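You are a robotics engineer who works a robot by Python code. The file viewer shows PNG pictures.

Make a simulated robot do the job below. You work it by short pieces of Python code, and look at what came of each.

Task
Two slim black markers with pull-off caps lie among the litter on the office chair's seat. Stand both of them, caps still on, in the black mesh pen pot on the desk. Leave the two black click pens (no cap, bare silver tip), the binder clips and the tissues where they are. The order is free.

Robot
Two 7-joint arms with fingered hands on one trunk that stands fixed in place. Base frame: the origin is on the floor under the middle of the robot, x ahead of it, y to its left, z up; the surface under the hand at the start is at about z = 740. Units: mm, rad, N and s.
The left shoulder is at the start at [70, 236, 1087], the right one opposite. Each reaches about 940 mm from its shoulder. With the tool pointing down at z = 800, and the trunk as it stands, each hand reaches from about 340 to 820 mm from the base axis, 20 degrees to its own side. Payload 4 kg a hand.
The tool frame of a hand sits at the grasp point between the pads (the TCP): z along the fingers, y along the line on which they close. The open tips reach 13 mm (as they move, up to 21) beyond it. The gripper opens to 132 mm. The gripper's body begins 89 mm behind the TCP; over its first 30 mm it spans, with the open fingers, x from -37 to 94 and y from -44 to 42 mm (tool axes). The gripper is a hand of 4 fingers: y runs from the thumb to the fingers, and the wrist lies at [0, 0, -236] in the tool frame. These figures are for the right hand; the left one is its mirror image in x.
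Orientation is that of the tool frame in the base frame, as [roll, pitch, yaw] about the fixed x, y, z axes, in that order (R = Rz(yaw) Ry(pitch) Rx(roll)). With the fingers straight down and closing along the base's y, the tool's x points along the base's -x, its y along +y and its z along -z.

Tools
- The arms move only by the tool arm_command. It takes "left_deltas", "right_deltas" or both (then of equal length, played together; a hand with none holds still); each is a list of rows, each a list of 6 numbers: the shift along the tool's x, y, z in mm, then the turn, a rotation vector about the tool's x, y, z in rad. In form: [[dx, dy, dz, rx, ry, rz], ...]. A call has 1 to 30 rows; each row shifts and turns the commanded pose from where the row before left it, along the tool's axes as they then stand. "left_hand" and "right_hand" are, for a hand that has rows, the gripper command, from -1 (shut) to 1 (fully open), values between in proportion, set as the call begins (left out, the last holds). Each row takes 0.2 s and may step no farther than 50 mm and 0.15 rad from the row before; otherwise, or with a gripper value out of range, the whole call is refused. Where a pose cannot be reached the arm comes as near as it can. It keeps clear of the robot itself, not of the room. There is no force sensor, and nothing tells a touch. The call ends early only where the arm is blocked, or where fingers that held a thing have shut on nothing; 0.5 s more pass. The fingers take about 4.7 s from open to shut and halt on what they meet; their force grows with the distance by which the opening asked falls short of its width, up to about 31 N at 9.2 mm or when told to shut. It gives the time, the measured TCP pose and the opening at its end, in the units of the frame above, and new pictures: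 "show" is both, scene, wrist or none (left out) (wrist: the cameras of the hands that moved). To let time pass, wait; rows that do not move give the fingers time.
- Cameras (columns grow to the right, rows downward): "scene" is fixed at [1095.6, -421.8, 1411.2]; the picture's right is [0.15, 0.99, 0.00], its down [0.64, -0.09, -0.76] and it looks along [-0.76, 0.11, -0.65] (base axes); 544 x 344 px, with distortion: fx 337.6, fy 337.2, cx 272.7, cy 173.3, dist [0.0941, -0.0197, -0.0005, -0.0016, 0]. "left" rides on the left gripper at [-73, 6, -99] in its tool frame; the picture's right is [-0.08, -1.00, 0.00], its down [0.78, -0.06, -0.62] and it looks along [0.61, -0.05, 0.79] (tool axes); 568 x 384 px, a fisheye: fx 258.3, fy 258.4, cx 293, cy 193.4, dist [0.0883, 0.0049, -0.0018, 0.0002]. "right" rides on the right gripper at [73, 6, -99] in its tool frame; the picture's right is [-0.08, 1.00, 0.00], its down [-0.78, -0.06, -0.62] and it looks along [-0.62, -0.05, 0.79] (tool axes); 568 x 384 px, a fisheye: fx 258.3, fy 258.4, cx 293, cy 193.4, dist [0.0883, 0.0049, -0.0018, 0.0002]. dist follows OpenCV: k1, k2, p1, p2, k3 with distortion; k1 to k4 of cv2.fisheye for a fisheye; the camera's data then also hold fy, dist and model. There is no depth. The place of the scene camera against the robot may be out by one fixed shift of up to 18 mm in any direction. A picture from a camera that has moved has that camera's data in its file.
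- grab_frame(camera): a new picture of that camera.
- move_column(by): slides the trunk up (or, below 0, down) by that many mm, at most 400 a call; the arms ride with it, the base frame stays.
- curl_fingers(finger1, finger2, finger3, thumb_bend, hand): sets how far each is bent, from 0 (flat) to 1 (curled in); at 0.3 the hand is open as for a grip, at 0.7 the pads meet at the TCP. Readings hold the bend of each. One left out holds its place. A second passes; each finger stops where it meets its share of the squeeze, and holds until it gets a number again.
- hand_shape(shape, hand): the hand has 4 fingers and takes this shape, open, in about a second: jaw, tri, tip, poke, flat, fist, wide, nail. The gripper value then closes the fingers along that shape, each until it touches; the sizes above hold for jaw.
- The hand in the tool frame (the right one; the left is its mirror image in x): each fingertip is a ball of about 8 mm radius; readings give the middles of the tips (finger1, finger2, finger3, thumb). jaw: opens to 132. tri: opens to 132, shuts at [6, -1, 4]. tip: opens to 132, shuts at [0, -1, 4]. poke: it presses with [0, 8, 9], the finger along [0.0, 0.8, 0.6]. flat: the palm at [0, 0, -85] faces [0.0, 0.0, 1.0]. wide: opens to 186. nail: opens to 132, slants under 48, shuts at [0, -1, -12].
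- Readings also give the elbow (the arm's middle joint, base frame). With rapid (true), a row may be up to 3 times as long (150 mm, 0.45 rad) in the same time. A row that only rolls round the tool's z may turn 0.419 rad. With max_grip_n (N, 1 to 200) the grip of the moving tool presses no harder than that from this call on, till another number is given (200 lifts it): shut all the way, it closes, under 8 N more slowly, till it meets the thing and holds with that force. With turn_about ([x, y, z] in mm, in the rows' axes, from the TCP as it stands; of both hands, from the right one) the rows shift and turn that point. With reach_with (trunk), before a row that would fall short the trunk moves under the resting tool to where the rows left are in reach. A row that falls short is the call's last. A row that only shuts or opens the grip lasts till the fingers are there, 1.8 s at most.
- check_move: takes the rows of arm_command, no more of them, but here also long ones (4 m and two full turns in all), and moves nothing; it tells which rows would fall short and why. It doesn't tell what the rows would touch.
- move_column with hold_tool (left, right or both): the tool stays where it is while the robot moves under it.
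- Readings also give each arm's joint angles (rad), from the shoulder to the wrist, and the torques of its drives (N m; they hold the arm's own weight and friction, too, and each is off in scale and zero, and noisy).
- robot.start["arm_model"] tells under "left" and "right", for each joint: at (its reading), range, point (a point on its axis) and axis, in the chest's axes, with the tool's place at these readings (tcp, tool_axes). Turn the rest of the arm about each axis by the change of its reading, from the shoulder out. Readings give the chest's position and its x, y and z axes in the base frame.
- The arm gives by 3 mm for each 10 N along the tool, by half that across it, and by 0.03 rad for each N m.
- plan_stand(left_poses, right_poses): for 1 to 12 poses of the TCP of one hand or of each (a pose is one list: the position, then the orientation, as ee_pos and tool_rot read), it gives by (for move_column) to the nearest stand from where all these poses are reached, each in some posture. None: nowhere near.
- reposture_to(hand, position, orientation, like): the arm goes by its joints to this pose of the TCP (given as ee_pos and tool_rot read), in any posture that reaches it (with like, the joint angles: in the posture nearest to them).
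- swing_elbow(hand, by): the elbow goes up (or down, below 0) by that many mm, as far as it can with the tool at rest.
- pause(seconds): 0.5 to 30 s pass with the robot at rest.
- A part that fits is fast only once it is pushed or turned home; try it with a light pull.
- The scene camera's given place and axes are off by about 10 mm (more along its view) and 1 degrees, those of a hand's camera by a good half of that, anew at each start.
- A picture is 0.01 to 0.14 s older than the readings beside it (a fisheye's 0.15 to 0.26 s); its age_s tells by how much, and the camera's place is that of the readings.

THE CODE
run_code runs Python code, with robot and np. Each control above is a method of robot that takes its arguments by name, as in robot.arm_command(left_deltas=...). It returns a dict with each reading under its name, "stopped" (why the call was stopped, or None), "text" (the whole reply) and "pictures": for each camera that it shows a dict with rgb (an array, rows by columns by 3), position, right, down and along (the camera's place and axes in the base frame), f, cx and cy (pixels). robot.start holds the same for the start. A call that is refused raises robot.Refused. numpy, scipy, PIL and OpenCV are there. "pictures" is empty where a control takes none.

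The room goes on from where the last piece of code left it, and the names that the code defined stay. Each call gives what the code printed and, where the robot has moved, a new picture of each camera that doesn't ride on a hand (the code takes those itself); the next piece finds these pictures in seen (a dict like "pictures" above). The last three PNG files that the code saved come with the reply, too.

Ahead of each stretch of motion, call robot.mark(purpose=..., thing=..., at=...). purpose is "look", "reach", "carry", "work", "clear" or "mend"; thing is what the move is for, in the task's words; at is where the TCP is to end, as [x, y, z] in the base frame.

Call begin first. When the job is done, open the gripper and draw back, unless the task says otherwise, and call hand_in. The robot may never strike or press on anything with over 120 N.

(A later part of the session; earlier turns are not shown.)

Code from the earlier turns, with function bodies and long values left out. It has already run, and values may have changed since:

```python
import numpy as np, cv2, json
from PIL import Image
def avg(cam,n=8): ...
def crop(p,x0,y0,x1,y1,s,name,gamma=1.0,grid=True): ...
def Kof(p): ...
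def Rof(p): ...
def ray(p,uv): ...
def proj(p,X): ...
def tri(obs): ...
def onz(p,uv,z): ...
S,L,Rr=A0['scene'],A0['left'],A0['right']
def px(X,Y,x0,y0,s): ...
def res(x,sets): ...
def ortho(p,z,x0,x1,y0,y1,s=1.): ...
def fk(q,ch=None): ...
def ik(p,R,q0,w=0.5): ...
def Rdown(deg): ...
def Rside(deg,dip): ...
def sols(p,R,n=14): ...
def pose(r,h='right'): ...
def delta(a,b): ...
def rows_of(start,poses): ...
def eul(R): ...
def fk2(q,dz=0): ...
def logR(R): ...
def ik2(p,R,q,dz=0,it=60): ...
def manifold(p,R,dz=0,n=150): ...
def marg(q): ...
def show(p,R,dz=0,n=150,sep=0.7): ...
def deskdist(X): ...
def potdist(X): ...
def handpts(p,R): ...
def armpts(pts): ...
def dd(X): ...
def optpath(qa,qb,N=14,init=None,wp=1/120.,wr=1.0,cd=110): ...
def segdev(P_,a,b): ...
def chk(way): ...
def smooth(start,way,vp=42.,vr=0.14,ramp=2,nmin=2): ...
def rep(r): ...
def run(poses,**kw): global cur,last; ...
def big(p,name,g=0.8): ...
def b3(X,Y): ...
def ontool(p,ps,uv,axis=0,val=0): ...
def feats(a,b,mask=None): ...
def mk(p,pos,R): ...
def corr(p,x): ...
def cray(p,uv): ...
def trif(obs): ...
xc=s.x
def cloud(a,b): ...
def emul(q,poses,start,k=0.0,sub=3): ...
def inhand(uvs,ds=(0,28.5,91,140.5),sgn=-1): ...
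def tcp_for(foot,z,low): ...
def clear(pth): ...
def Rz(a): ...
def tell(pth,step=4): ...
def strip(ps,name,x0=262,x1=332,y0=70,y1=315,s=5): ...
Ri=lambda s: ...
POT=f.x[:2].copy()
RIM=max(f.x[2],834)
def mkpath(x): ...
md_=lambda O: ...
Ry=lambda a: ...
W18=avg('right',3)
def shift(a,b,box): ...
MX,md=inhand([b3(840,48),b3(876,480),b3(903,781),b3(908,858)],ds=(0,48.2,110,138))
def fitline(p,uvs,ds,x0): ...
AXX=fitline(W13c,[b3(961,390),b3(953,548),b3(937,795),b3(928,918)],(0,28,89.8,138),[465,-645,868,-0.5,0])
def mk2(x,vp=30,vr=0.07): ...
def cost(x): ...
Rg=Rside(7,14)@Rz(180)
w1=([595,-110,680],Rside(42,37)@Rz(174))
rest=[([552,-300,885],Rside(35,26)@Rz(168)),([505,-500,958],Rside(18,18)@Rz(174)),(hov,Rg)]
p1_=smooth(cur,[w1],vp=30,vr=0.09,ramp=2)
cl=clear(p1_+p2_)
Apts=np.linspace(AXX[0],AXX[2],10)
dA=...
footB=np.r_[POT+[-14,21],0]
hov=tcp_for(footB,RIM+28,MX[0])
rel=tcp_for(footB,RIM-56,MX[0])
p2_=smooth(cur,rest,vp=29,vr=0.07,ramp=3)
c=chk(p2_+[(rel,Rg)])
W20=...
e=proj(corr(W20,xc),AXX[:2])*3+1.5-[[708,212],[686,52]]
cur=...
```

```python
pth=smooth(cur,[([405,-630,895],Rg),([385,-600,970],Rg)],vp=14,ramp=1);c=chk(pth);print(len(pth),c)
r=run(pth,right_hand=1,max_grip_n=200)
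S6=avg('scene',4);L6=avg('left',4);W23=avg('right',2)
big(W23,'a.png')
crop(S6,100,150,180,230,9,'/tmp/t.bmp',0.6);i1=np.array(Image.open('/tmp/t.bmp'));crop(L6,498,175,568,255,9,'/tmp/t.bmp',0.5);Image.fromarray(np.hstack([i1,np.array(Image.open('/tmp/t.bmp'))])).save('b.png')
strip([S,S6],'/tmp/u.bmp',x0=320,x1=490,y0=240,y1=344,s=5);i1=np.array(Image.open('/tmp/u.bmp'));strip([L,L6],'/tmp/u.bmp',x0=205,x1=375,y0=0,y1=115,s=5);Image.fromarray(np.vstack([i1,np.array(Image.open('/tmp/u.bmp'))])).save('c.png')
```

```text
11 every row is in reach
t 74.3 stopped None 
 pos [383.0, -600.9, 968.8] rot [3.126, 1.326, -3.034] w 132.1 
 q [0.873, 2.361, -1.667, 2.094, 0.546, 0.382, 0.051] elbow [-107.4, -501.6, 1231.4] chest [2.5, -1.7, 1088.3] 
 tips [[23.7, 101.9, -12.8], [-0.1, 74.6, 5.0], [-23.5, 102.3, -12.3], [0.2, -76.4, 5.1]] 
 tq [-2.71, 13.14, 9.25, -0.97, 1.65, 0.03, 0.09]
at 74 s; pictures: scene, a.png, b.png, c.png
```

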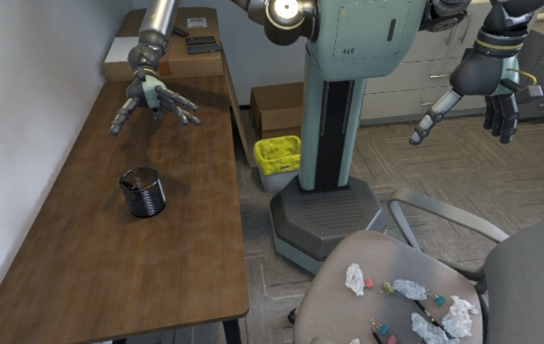

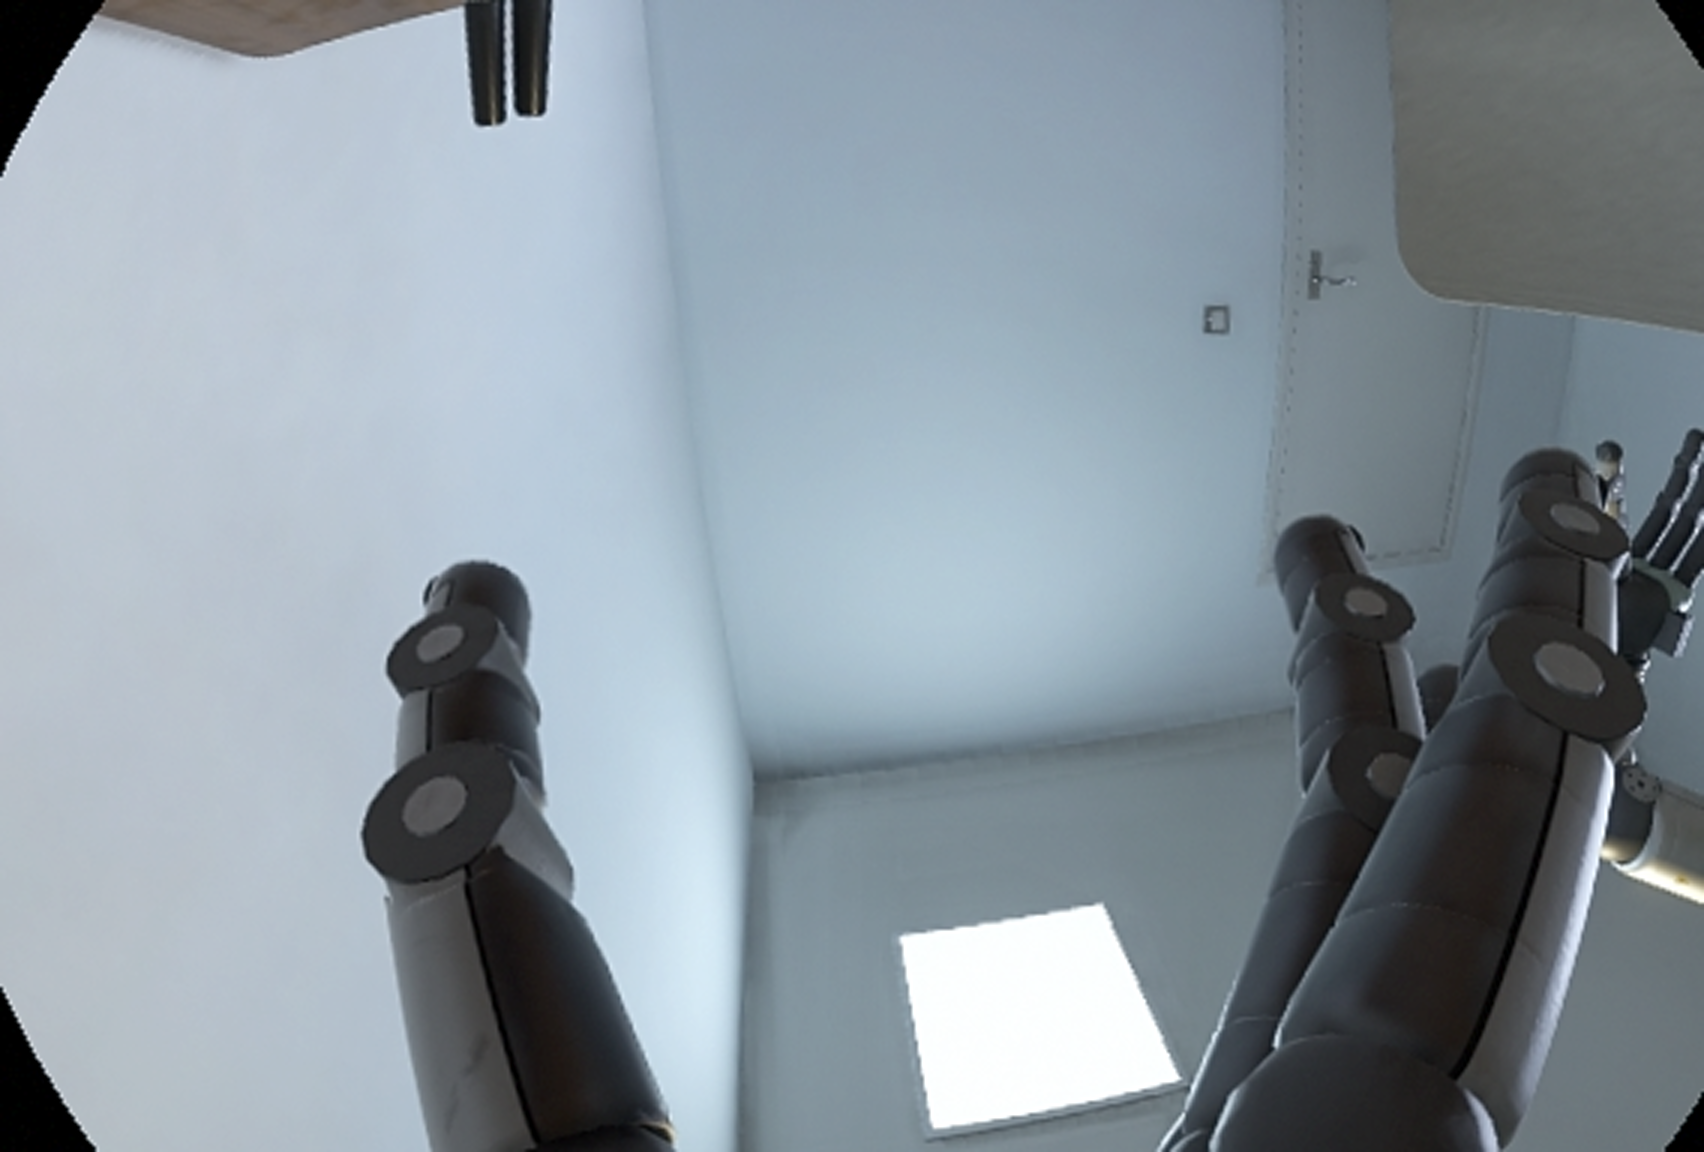

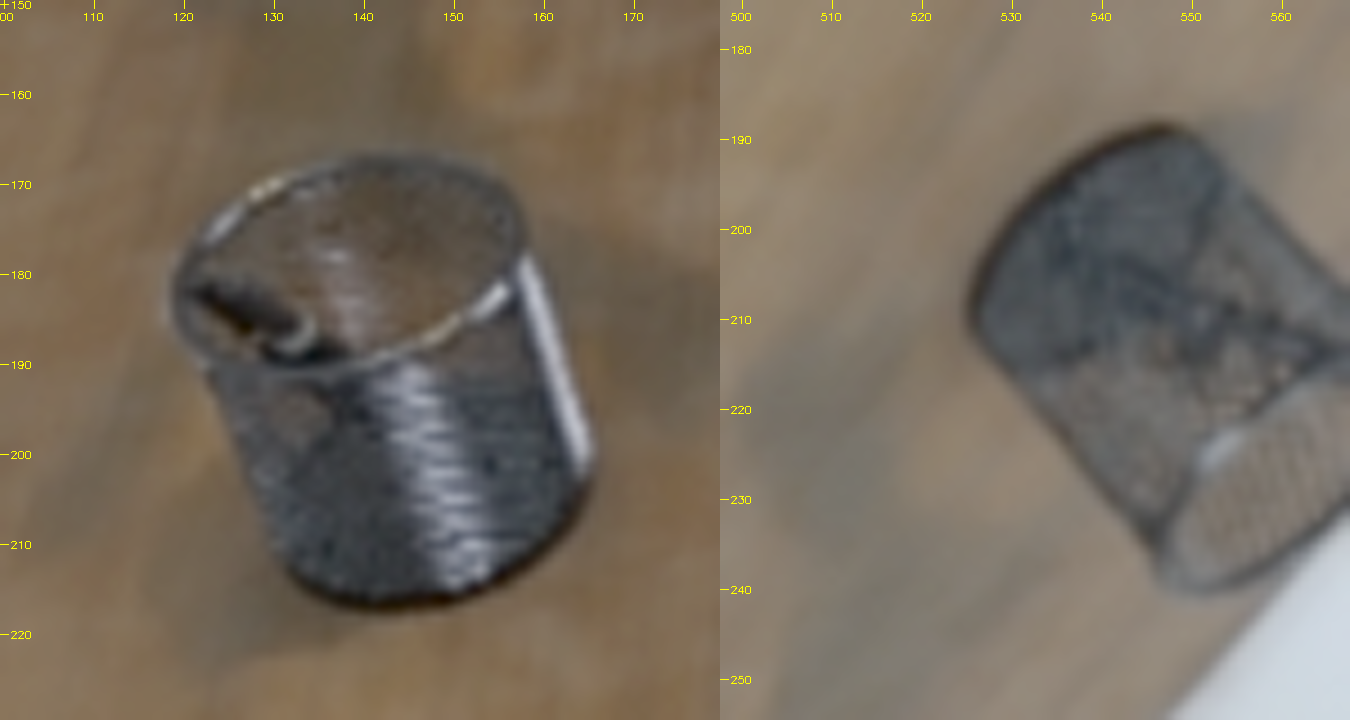

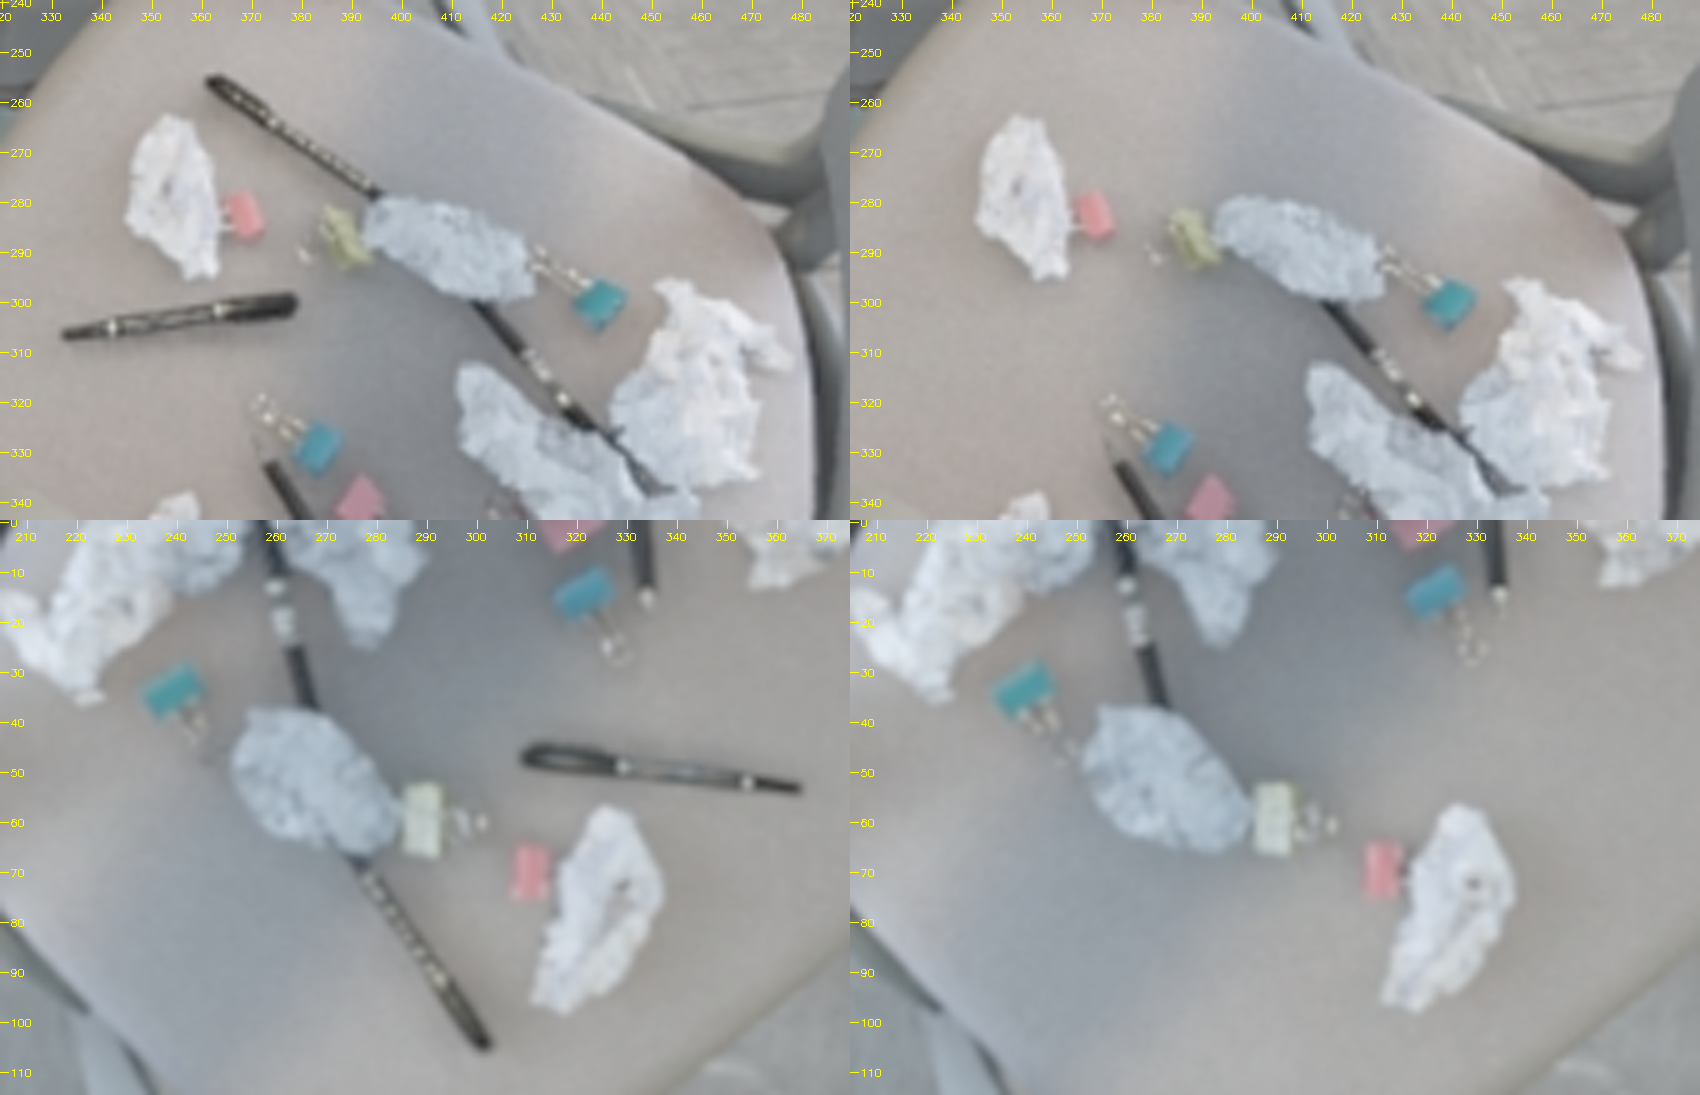

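Request:
hand_in()

```text
Handed in.
```

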